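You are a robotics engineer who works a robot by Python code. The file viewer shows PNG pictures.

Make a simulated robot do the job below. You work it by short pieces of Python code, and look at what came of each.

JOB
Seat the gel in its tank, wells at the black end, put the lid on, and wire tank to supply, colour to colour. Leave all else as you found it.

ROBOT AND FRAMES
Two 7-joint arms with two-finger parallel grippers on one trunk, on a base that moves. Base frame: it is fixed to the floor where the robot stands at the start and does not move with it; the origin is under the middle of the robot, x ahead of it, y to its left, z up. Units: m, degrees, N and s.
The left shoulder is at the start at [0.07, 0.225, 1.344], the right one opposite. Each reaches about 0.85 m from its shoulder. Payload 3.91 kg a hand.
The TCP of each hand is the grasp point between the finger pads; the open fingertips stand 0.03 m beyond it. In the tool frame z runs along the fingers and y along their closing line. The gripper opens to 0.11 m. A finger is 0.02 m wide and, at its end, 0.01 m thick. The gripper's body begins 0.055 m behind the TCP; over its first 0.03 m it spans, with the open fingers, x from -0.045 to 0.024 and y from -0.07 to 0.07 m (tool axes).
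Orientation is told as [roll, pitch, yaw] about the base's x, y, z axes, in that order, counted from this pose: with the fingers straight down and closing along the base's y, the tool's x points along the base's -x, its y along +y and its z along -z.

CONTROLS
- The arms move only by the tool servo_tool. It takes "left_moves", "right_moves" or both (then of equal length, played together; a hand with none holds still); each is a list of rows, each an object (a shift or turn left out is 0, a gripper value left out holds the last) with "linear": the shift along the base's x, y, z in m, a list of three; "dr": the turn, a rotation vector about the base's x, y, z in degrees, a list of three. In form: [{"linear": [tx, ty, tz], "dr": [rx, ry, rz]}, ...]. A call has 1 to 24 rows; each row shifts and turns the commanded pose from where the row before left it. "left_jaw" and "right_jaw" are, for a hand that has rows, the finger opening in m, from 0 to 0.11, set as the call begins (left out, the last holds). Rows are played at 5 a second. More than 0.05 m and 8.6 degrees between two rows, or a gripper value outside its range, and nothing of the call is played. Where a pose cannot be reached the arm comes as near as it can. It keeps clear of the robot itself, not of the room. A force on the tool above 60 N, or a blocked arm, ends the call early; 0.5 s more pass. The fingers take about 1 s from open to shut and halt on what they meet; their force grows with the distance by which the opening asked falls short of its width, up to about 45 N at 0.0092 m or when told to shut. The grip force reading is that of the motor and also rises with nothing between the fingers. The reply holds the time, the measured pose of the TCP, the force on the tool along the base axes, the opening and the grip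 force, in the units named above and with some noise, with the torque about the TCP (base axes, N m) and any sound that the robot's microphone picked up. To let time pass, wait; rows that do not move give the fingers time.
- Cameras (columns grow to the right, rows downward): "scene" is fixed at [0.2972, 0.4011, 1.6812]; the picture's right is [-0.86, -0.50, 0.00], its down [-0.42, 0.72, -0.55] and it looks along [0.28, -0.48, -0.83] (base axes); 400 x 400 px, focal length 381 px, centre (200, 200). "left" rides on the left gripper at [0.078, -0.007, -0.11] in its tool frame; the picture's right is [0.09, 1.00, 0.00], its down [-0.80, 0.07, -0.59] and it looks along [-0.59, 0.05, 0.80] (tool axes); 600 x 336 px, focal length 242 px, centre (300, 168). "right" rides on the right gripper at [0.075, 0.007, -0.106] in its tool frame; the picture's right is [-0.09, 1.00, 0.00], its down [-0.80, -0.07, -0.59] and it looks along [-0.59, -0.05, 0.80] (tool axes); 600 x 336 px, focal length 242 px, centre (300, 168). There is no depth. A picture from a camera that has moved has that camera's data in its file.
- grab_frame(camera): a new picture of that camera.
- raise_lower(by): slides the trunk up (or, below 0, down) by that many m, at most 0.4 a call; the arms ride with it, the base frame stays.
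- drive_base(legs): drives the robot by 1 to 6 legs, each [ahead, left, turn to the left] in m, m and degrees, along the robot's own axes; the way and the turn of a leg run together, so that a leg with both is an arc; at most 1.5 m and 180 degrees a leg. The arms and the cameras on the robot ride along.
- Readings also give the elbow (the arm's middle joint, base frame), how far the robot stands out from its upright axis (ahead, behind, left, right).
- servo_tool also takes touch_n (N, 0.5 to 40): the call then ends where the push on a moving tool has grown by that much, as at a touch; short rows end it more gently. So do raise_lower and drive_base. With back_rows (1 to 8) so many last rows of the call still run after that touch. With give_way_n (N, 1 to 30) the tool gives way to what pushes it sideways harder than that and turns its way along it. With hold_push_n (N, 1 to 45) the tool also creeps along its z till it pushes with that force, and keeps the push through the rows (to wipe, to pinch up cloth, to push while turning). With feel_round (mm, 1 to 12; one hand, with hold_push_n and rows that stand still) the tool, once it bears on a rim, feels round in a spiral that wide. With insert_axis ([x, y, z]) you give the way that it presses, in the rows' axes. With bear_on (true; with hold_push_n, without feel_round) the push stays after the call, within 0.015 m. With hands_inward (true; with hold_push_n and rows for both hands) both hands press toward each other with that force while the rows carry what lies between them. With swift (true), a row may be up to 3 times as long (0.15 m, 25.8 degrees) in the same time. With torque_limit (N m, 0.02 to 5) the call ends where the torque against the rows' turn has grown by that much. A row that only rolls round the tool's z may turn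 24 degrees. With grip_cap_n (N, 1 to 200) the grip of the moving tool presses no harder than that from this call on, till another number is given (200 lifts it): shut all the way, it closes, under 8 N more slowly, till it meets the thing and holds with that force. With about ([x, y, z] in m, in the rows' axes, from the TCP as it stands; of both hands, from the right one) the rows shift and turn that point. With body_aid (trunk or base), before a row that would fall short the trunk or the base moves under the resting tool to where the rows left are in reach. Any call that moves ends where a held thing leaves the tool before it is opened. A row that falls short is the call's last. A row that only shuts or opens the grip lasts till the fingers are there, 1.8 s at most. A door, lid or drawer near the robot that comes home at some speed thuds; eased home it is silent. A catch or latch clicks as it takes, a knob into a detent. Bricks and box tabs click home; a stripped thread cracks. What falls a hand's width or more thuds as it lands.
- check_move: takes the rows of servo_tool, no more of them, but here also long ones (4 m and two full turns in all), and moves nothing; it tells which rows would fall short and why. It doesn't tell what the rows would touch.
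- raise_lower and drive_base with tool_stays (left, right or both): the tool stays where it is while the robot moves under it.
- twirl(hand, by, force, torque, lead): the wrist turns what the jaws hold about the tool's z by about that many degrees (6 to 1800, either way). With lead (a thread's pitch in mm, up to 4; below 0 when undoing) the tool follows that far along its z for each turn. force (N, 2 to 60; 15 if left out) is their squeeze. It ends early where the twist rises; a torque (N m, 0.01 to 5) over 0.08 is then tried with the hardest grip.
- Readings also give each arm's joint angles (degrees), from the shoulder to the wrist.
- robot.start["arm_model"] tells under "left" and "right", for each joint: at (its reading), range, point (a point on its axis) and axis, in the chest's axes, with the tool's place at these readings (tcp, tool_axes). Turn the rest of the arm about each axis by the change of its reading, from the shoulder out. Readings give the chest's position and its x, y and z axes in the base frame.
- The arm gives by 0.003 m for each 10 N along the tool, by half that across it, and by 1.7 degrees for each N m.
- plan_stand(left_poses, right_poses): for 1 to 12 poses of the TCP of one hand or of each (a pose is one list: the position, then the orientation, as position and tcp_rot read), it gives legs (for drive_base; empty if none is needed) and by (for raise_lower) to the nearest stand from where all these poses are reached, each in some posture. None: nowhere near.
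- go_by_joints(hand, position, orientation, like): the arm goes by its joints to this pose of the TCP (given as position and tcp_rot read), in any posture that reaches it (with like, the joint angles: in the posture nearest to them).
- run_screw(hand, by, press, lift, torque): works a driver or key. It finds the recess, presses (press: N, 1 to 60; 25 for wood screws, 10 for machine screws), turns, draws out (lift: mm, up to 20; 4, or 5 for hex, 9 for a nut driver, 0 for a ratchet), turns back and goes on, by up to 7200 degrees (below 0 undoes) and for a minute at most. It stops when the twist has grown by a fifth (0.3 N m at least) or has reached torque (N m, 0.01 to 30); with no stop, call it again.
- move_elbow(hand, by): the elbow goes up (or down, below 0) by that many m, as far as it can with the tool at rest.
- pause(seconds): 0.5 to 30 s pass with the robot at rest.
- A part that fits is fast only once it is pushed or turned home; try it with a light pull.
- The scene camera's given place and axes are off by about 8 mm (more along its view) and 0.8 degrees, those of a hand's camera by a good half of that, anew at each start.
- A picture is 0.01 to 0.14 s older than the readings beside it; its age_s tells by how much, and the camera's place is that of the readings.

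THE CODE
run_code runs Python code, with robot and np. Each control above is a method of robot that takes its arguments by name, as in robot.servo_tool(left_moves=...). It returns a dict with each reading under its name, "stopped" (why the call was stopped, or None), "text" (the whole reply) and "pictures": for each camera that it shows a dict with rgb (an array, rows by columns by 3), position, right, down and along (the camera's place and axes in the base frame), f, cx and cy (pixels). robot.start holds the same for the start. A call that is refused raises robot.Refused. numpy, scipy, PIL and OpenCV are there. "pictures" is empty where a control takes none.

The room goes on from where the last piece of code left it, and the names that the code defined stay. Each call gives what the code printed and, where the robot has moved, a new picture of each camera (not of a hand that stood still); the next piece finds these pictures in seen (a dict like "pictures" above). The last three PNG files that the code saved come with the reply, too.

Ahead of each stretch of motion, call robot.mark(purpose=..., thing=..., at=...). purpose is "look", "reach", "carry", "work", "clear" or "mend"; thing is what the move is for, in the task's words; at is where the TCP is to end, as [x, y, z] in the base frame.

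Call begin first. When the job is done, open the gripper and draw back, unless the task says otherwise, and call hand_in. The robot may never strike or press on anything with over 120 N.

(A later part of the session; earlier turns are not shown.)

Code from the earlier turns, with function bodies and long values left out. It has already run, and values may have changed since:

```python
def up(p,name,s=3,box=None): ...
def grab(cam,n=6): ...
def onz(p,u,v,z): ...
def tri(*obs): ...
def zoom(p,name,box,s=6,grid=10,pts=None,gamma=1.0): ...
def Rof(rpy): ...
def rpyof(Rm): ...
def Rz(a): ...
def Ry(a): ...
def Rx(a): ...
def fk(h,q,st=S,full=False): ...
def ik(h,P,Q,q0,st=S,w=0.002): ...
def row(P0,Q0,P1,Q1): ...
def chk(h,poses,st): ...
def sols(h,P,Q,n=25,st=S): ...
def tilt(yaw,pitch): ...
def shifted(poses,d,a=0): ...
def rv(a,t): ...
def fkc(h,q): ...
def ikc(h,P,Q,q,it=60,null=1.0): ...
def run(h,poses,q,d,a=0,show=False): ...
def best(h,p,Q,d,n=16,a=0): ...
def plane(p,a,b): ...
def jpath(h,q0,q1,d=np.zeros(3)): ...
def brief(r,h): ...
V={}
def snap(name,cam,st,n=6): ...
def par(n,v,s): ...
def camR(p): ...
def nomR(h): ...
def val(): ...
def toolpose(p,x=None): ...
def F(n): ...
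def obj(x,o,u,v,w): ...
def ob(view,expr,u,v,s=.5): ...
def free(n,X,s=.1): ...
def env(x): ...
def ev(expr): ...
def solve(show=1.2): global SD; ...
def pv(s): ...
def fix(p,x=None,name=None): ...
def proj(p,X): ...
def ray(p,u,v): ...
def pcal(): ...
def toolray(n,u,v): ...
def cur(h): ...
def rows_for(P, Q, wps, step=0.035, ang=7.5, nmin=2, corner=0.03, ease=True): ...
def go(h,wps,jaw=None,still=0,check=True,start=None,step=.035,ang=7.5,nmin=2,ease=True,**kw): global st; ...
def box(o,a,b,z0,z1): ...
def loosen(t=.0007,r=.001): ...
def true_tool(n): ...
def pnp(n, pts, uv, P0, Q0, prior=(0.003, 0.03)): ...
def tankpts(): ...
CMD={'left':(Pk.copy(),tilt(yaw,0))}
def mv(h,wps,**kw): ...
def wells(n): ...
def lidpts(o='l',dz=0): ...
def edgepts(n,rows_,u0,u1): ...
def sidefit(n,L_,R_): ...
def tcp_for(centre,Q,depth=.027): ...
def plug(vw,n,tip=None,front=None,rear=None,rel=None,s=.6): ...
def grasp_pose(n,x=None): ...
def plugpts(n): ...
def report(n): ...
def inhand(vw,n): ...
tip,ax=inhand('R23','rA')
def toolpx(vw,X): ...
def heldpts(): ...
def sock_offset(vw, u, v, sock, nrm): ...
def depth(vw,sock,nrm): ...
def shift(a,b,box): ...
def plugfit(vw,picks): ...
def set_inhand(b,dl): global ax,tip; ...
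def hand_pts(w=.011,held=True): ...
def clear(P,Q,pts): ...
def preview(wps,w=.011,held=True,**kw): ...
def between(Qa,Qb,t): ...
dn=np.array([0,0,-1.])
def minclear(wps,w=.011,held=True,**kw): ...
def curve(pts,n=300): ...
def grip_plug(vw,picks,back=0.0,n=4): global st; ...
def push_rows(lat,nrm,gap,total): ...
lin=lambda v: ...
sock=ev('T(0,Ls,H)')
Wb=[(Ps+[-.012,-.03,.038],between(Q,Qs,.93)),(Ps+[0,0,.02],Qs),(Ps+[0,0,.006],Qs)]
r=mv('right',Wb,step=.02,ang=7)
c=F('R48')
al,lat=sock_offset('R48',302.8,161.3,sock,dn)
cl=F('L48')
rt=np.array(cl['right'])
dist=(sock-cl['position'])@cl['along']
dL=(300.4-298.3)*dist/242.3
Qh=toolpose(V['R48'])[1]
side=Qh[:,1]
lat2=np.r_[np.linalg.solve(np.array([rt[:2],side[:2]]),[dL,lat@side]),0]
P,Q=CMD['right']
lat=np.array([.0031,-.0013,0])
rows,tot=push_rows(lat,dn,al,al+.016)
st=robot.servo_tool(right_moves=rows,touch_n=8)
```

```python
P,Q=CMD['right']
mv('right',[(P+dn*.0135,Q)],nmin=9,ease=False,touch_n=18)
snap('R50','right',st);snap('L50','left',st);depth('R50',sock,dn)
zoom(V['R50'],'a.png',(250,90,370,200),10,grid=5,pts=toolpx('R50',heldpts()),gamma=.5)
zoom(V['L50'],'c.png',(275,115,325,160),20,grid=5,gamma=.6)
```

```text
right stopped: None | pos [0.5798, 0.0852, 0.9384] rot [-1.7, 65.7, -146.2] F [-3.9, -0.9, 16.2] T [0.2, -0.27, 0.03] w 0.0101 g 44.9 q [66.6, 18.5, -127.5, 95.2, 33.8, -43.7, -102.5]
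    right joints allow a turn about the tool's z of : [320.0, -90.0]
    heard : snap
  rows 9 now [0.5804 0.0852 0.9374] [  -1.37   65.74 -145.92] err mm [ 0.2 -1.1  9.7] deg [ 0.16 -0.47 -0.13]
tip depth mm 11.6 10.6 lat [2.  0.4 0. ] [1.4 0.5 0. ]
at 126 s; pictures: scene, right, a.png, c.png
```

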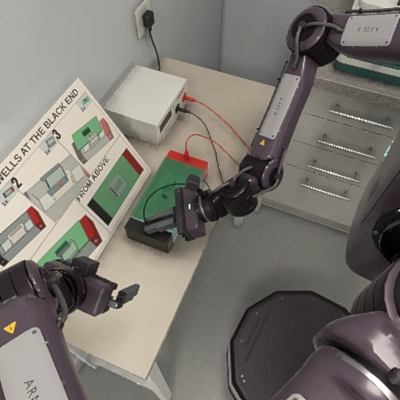

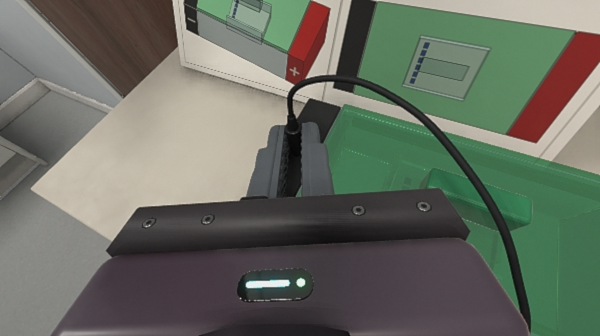

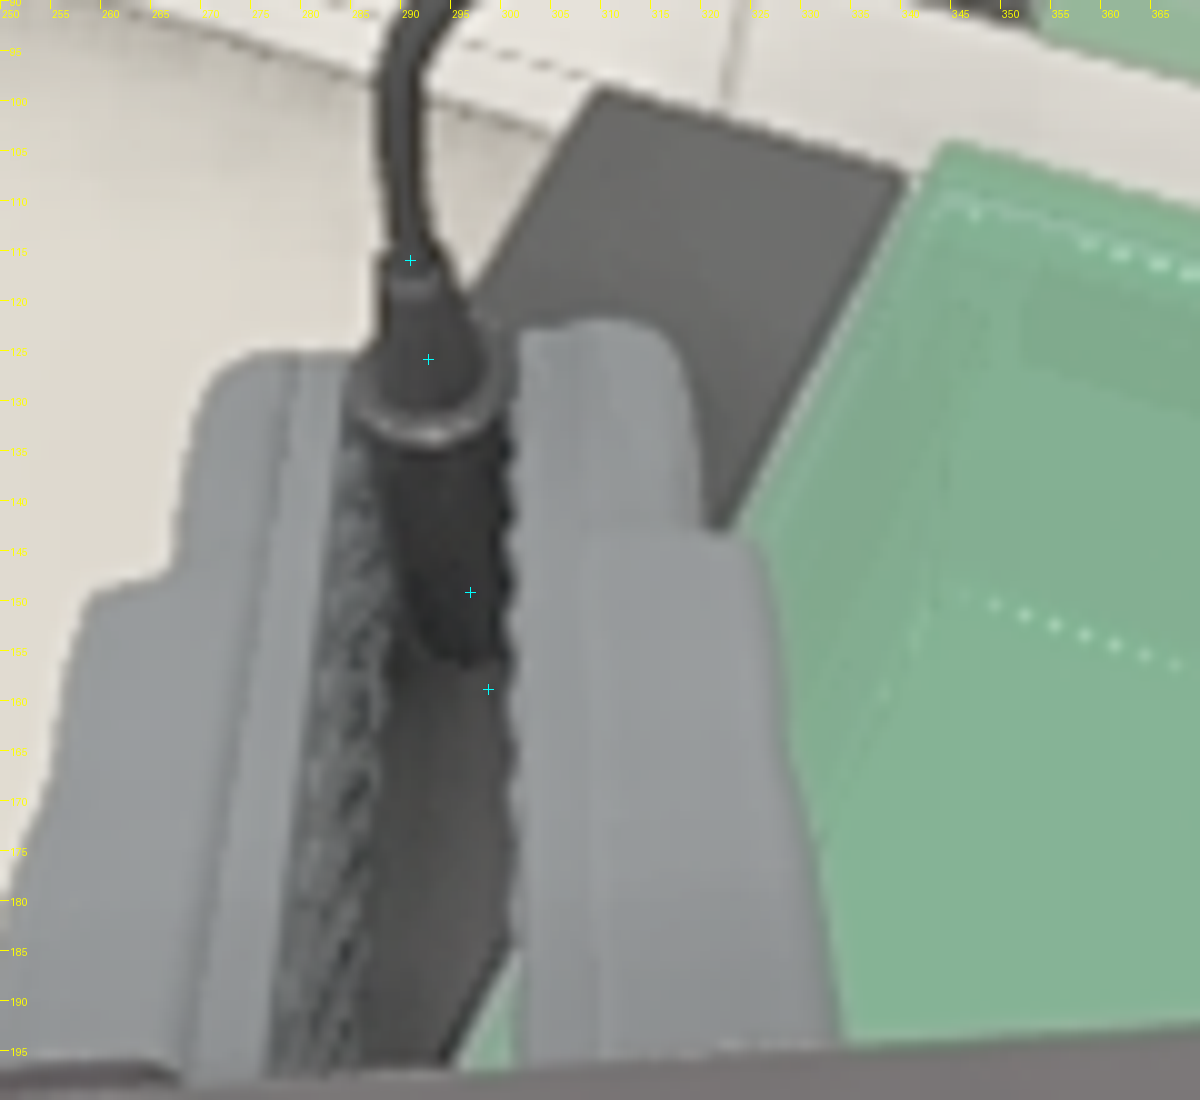

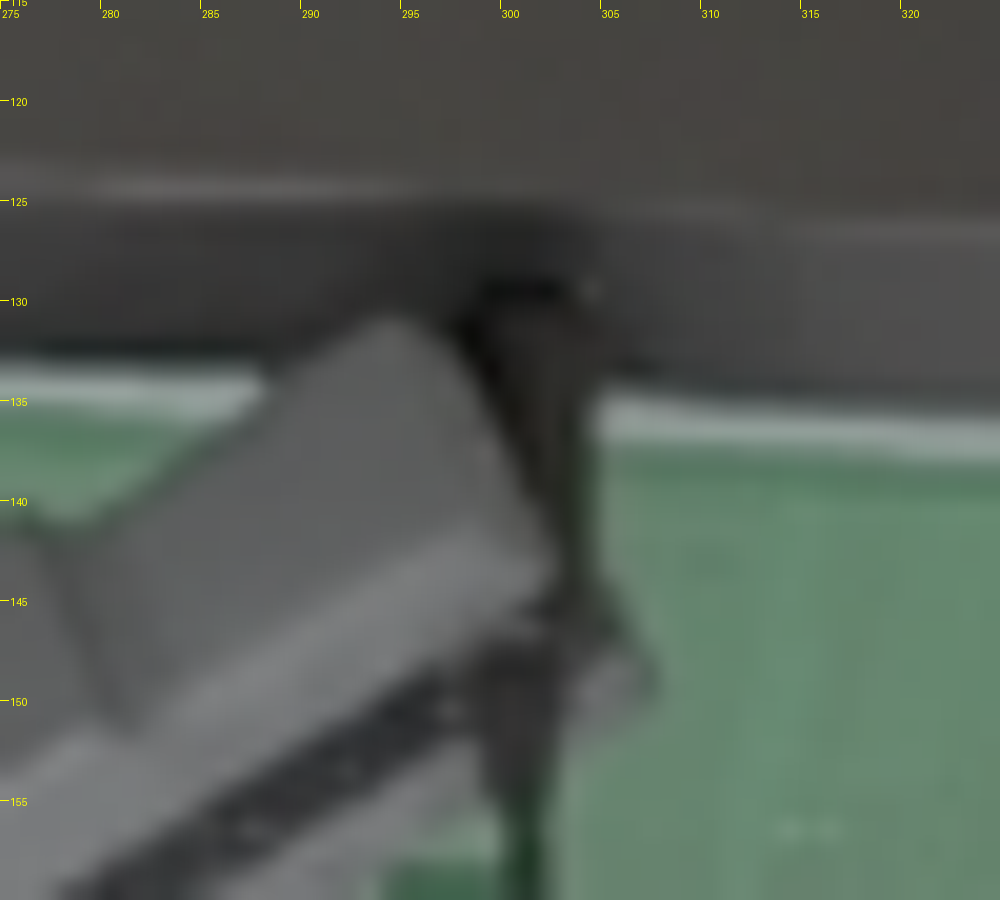

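```python
P,Q=CMD['right']
mv('right',[(P+[0,0,.0112],Q)],nmin=4,ease=False,still=3)
snap('R51','right',st);snap('L51','left',st);snap('S51','scene',st);depth('R51',sock,dn)
print('block in view px',shift('R50','R51',(304,92,350,120)),'tank shift px',shift('S20','S51',(120,235,172,258)))
zoom(V['L51'],'c.png',(275,115,325,160),20,grid=5,gamma=.6)
```

```text
right stopped: None | pos [0.5818, 0.0867, 0.9385] rot [-1.0, 64.4, -145.5] F [-1.2, 1.0, -5.8] T [0.03, 0.13, 0.04] w 0.0101 g 45.1 q [67.2, 19.3, -126.5, 96.7, 31.2, -44.3, -102.0]
    left_mean force : [0.16, -0.16, -0.01]
    right_mean force : [-0.98, 1.52, -5.44]
    right joints allow a turn about the tool's z of : [320.0, -100.0]
  rows 7 now [0.5799 0.0869 0.94  ] [  -0.91   64.36 -145.35] err mm [-0.2  0.6  1.1] deg [-0.77  0.56  0.04]
tip depth mm 9.6 11.1 lat [0.8 1.5 0. ] [2.7 1.4 0. ]
block in view px (array([ 0.16, -0.8 ], dtype=float32), 0.996) tank shift px (array([0.76, 0.05], dtype=float32), 0.987)
at 127 s; pictures: scene, c.png
```

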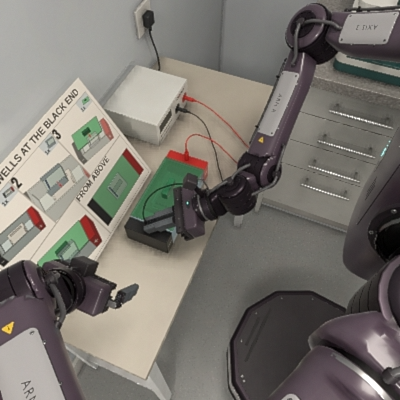

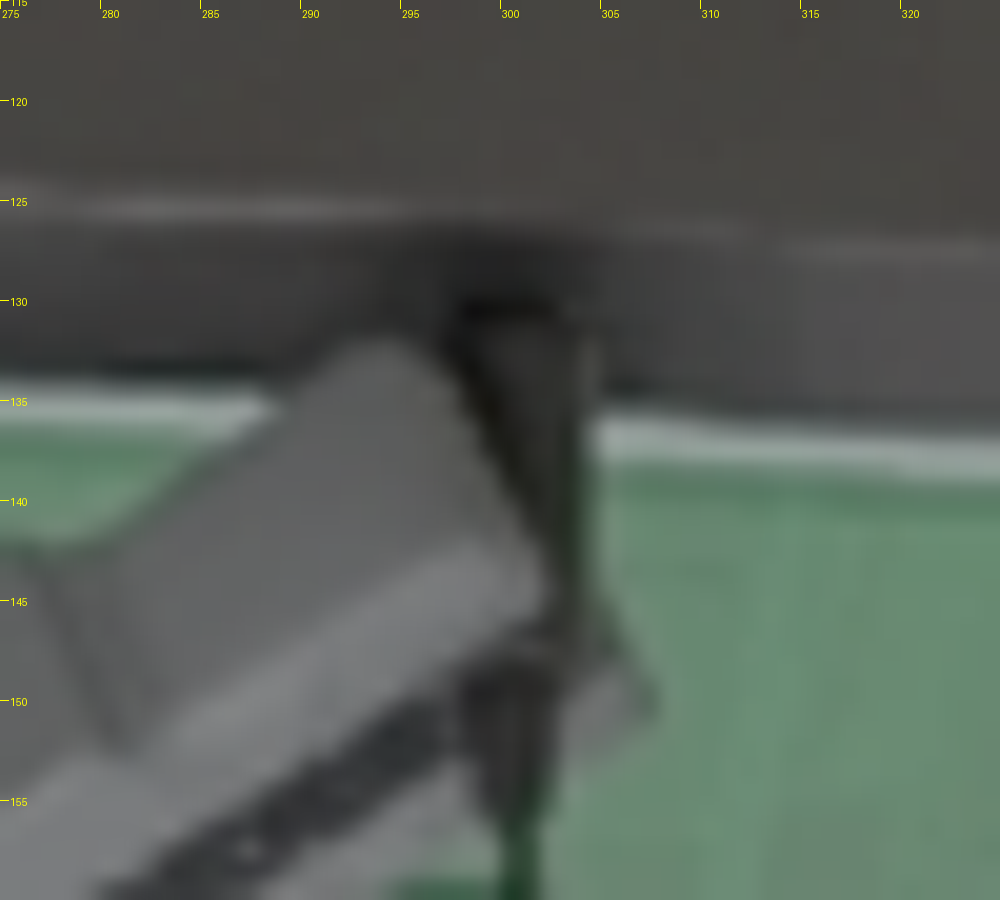

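```python
P,Q=CMD['right'];back=-Q[:,2]
END=np.array([.47,.03,1.09])
robot.mark(purpose='clear',thing='black lead, tank plug',at=END.tolist())
mv('right',[(P+[0,0,-.0018],Q)],nmin=1,ease=False,still=3,jaw=.0165)
assert st['right_width']>.0135
P,Q=CMD['right']
r=mv('right',[(P+back*.022+[0,0,.008],Q),(P+[-.055,-.015,.065],Q)],step=.02)
if r: r=mv('right',[(END,tilt(208,50))],step=.025,jaw=.11)
snap('R52','right',st);snap('L52','left',st);snap('S52','scene',st)
zoom(V['S52'],'a.png',(90,50,300,280),5.5)
up(V['R52'],'b.png',2.5)
zoom(V['L52'],'c.png',(220,70,360,200),9,grid=5,gamma=.7)
print('tank shift',shift('S20','S52',(120,212,175,258)),'supply shift',shift('S20','S52',(145,105,175,148)),'poster',shift('S20','S52',(40,80,110,170)))
```

```text
right stopped: None | pos [0.5803, 0.0849, 0.9386] rot [-1.0, 64.7, -146.0] F [0.2, -0.1, 0.1] T [0.0, 0.02, 0.0] w 0.0161 g 0.0 q [66.9, 19.0, -126.9, 96.5, 32.6, -44.8, -102.5]
    left_mean force : [0.06, -0.12, -0.2]
    right_mean force : [0.11, 0.06, 0.29]
    right joints allow a turn about the tool's z of : [320.0, -90.0]
  rows 4 now [0.5793 0.0856 0.9393] [  -0.59   64.78 -145.5 ] err mm [-0.8 -0.7  2.2] deg [-0.64  0.13 -0.41]
right stopped: None | pos [0.5242, 0.0701, 1.0041] rot [-0.9, 64.7, -145.9] F [-0.1, -0.6, -0.3] T [0.04, 0.01, 0.0] w 0.0161 g 0.0 q [69.6, 25.5, -127.2, 115.0, 41.1, -53.4, -115.4]
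    right joints allow a turn about the tool's z of : [360.0, -90.0]
  rows 6 now [0.5249 0.0695 1.0032] [  -0.7    64.66 -145.66] err mm [-0.3 -1.8  1.2] deg [-0.68  0.26 -0.47]
right stopped: None | pos [0.4704, 0.0267, 1.0914] rot [0.6, 49.5, -152.0] F [0.2, -0.3, -0.2] T [0.0, 0.01, 0.0] w 0.1098 g 0.1 q [28.0, 34.7, -65.0, 138.0, -21.8, -79.4, -107.8]
    right joints allow a turn about the tool's z of : [180.0, -110.0]
  rows 6 now [0.47   0.0264 1.0917] [   0.77   49.66 -151.73] err mm [ 0.  -3.6  1.7] deg [-0.6   0.07 -0.32]
tank shift (array([-0.24, -0.26], dtype=float32), 0.975) supply shift (array([ 0.04, -0.01], dtype=float32), 0.998) poster (array([0., 0.], dtype=float32), 1.0)
at 132 s; pictures: scene, right, a.png, b.png, c.png
```

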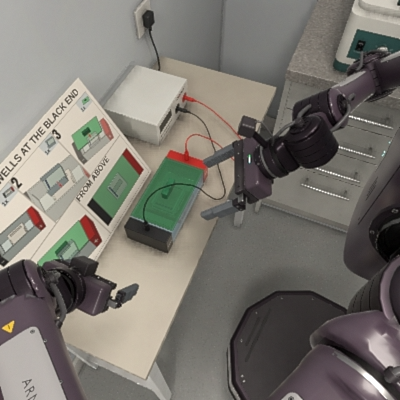

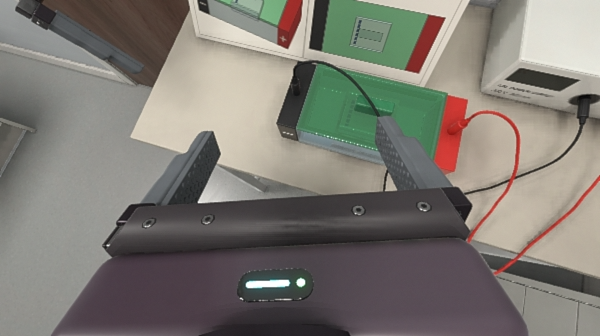

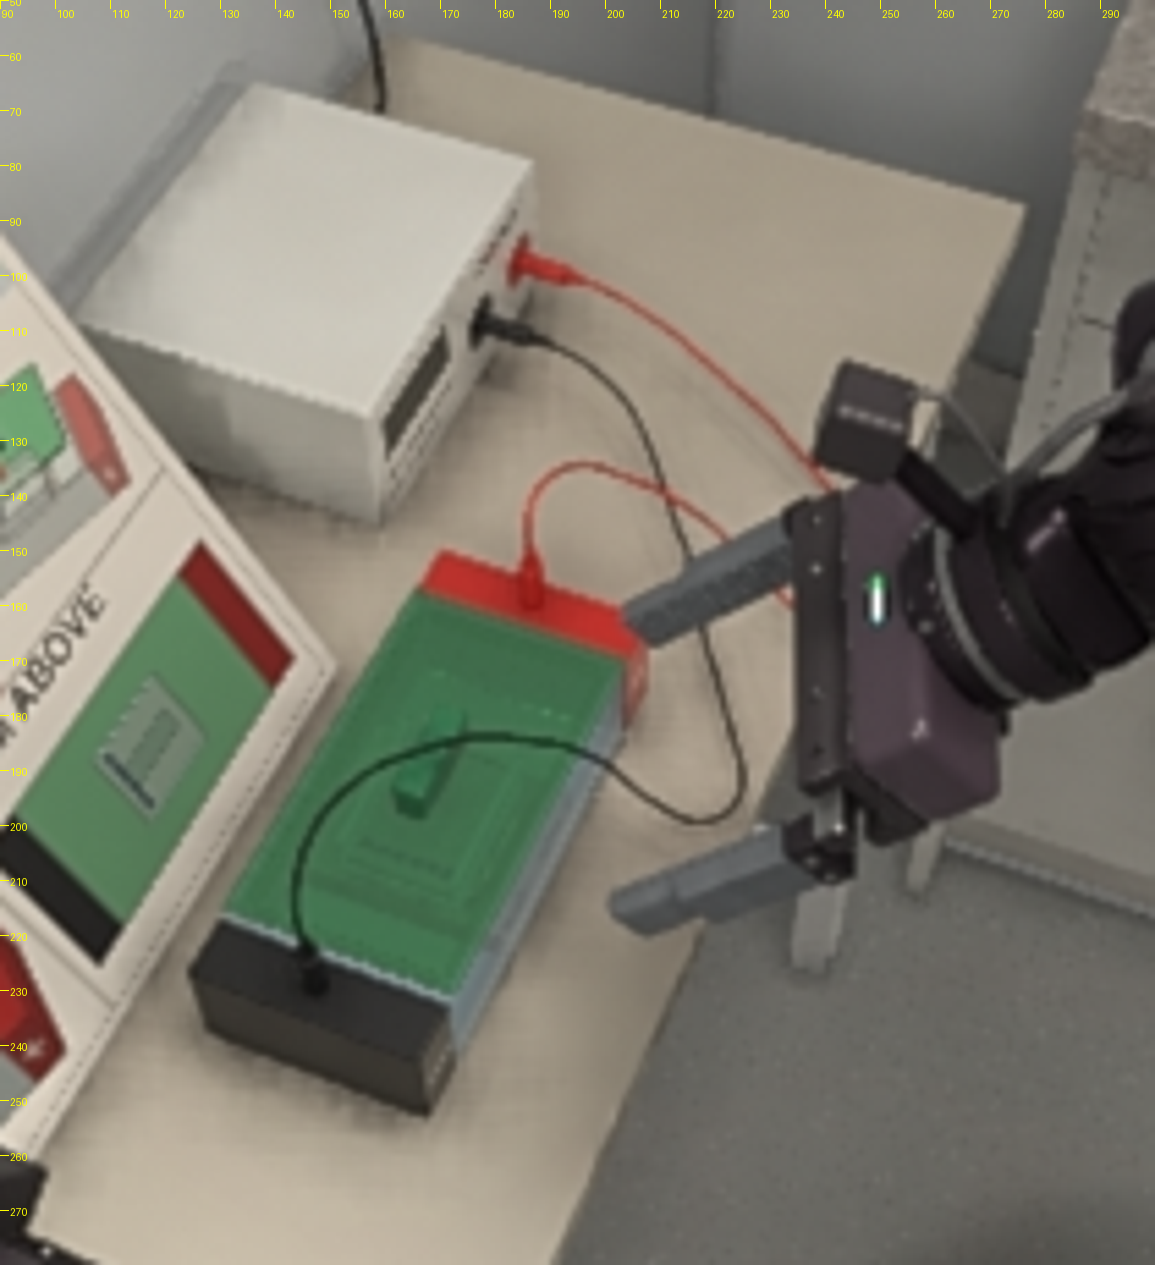

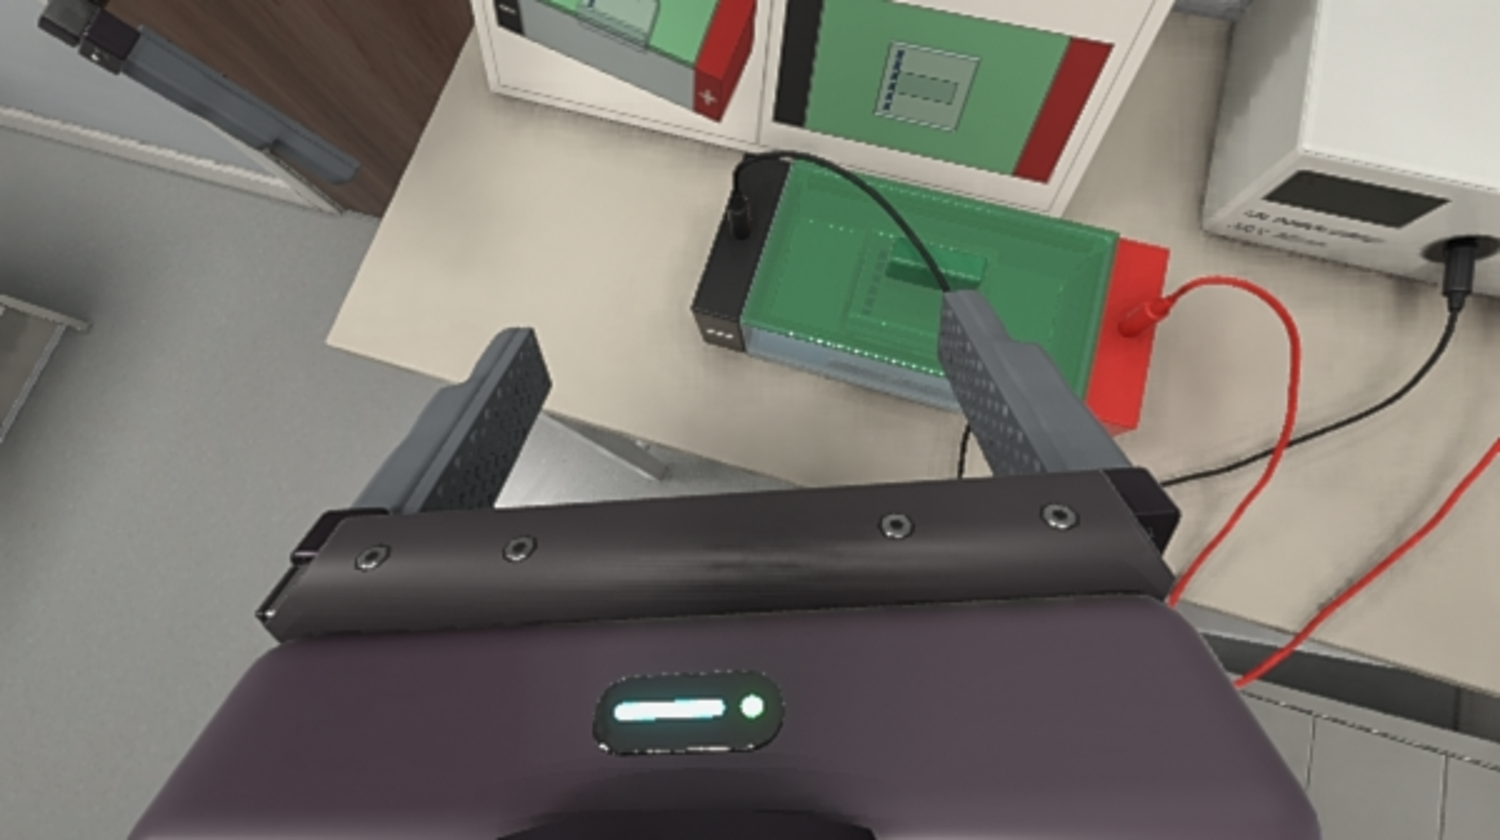

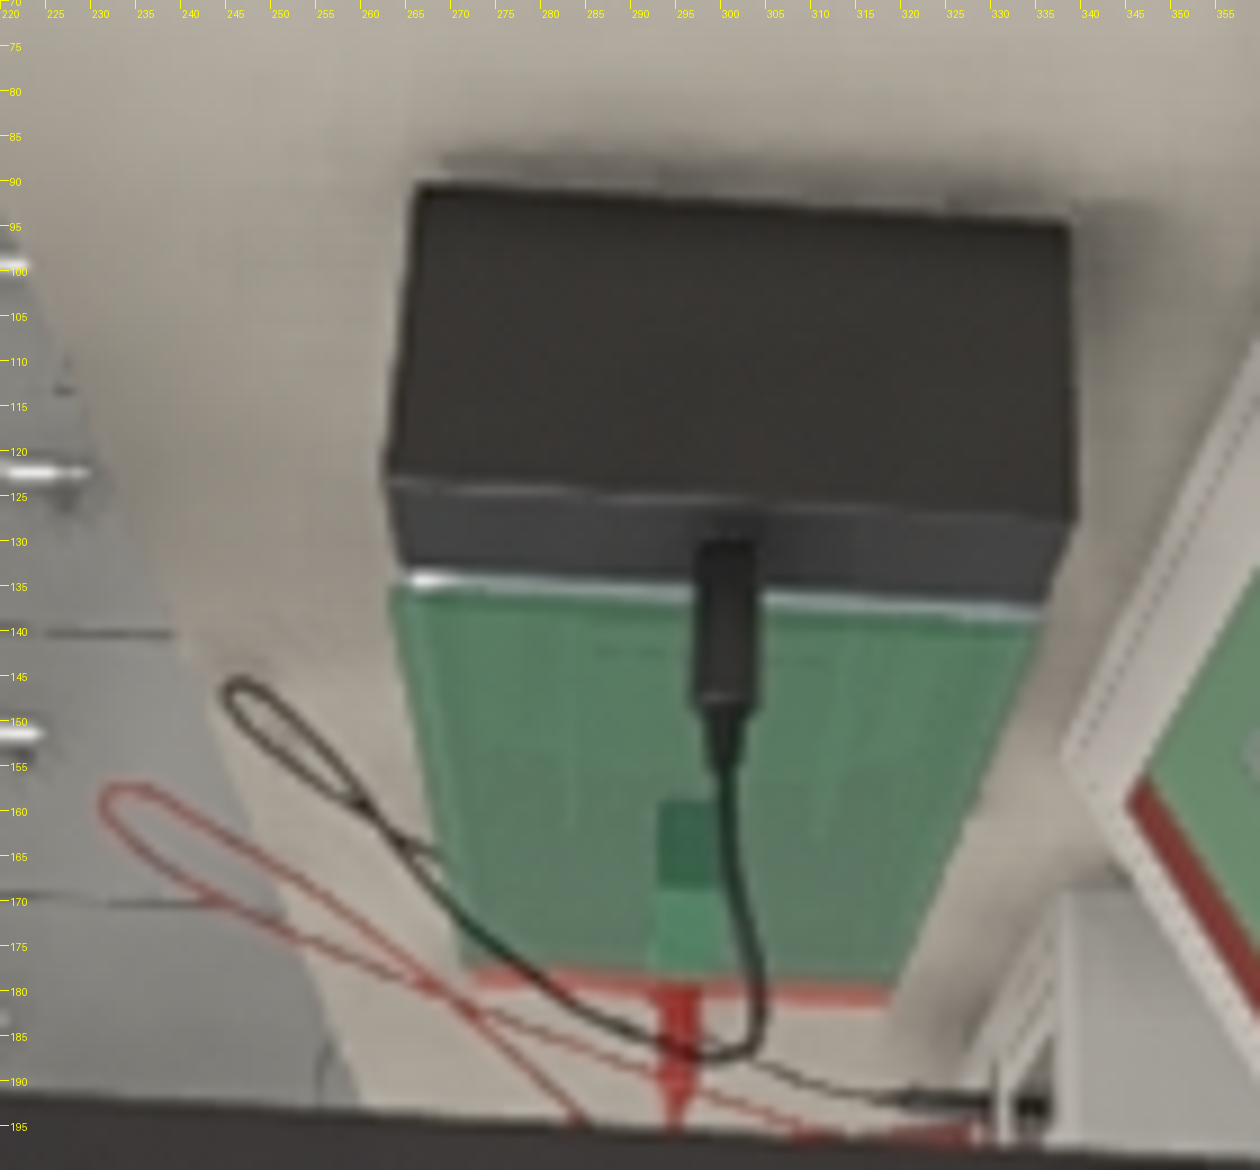

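```python
x=val();c=F('R52')
pts=[obj(x,'t',a*.0535,b*.094,x['H']+.004) for a in(-1,1) for b in(-1,1)]+[obj(x,'s',x['wu'],k*x['ws'],x['sz']+x['wH']) for k in(2.5,-2.5)]+[ev('T(-W,Lo,H)'),ev('T(W,-Lo,H)')]
zoom(V['R52'],'a.png',(265,45,495,185),6.5,pts=proj(c,pts),gamma=.8)
print('lid since release (left cam)',shift('L20','L52',(262,128,292,160)),'block',shift('L20','L52',(255,85,345,122)))
```

```text
lid since release (left cam) (array([-0.08,  0.1 ], dtype=float32), 0.984) block (array([0.11, 0.58], dtype=float32), 0.996)
at 132 s; pictures: a.png
```

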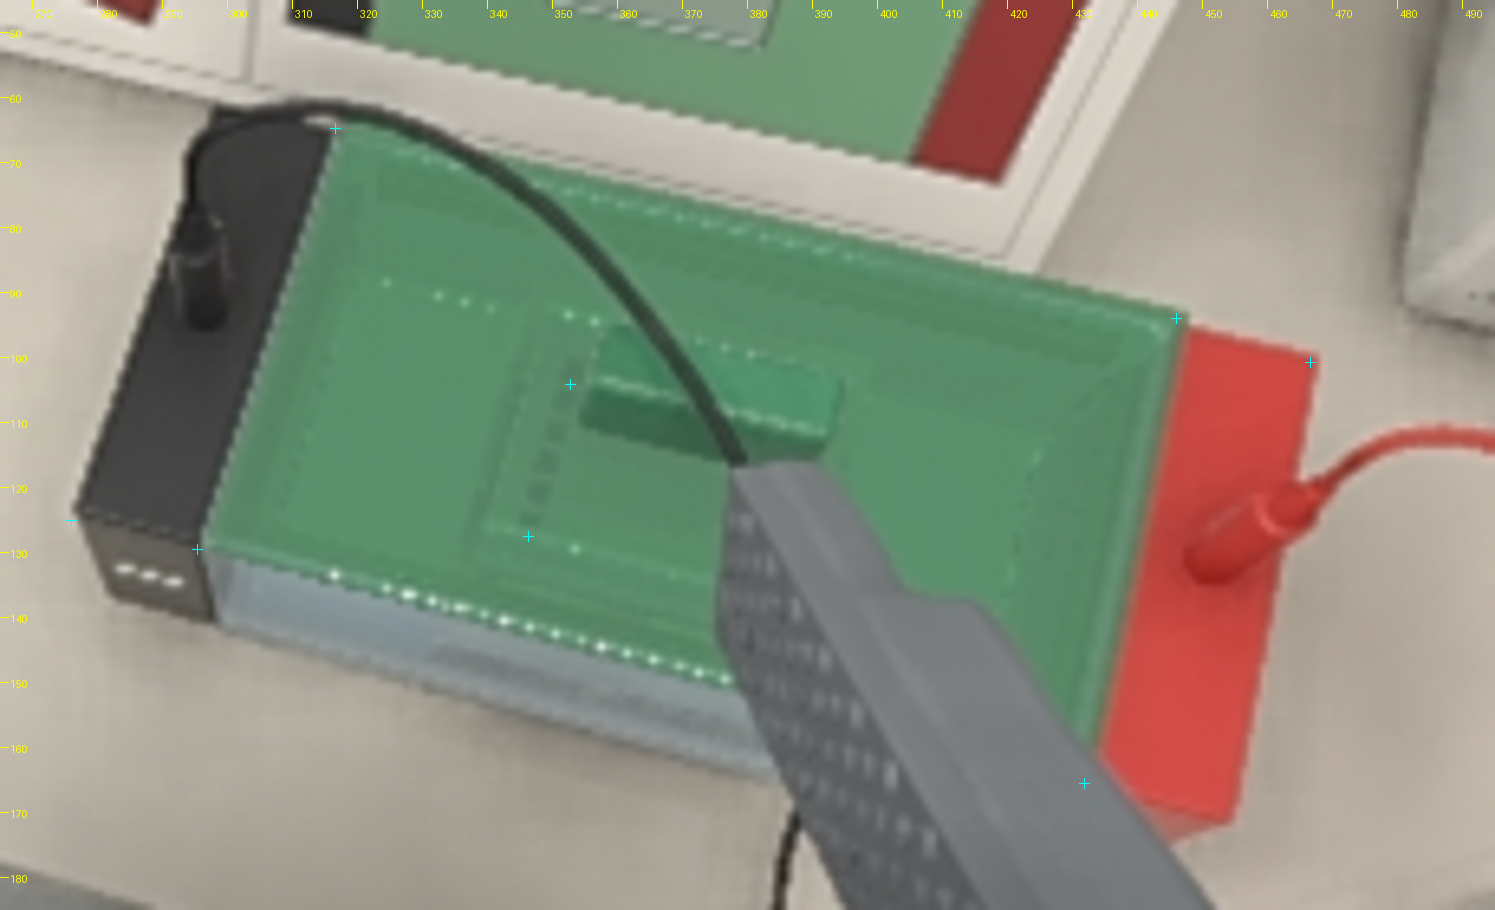

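Request:
hand_in()

```text
Handed in.
```

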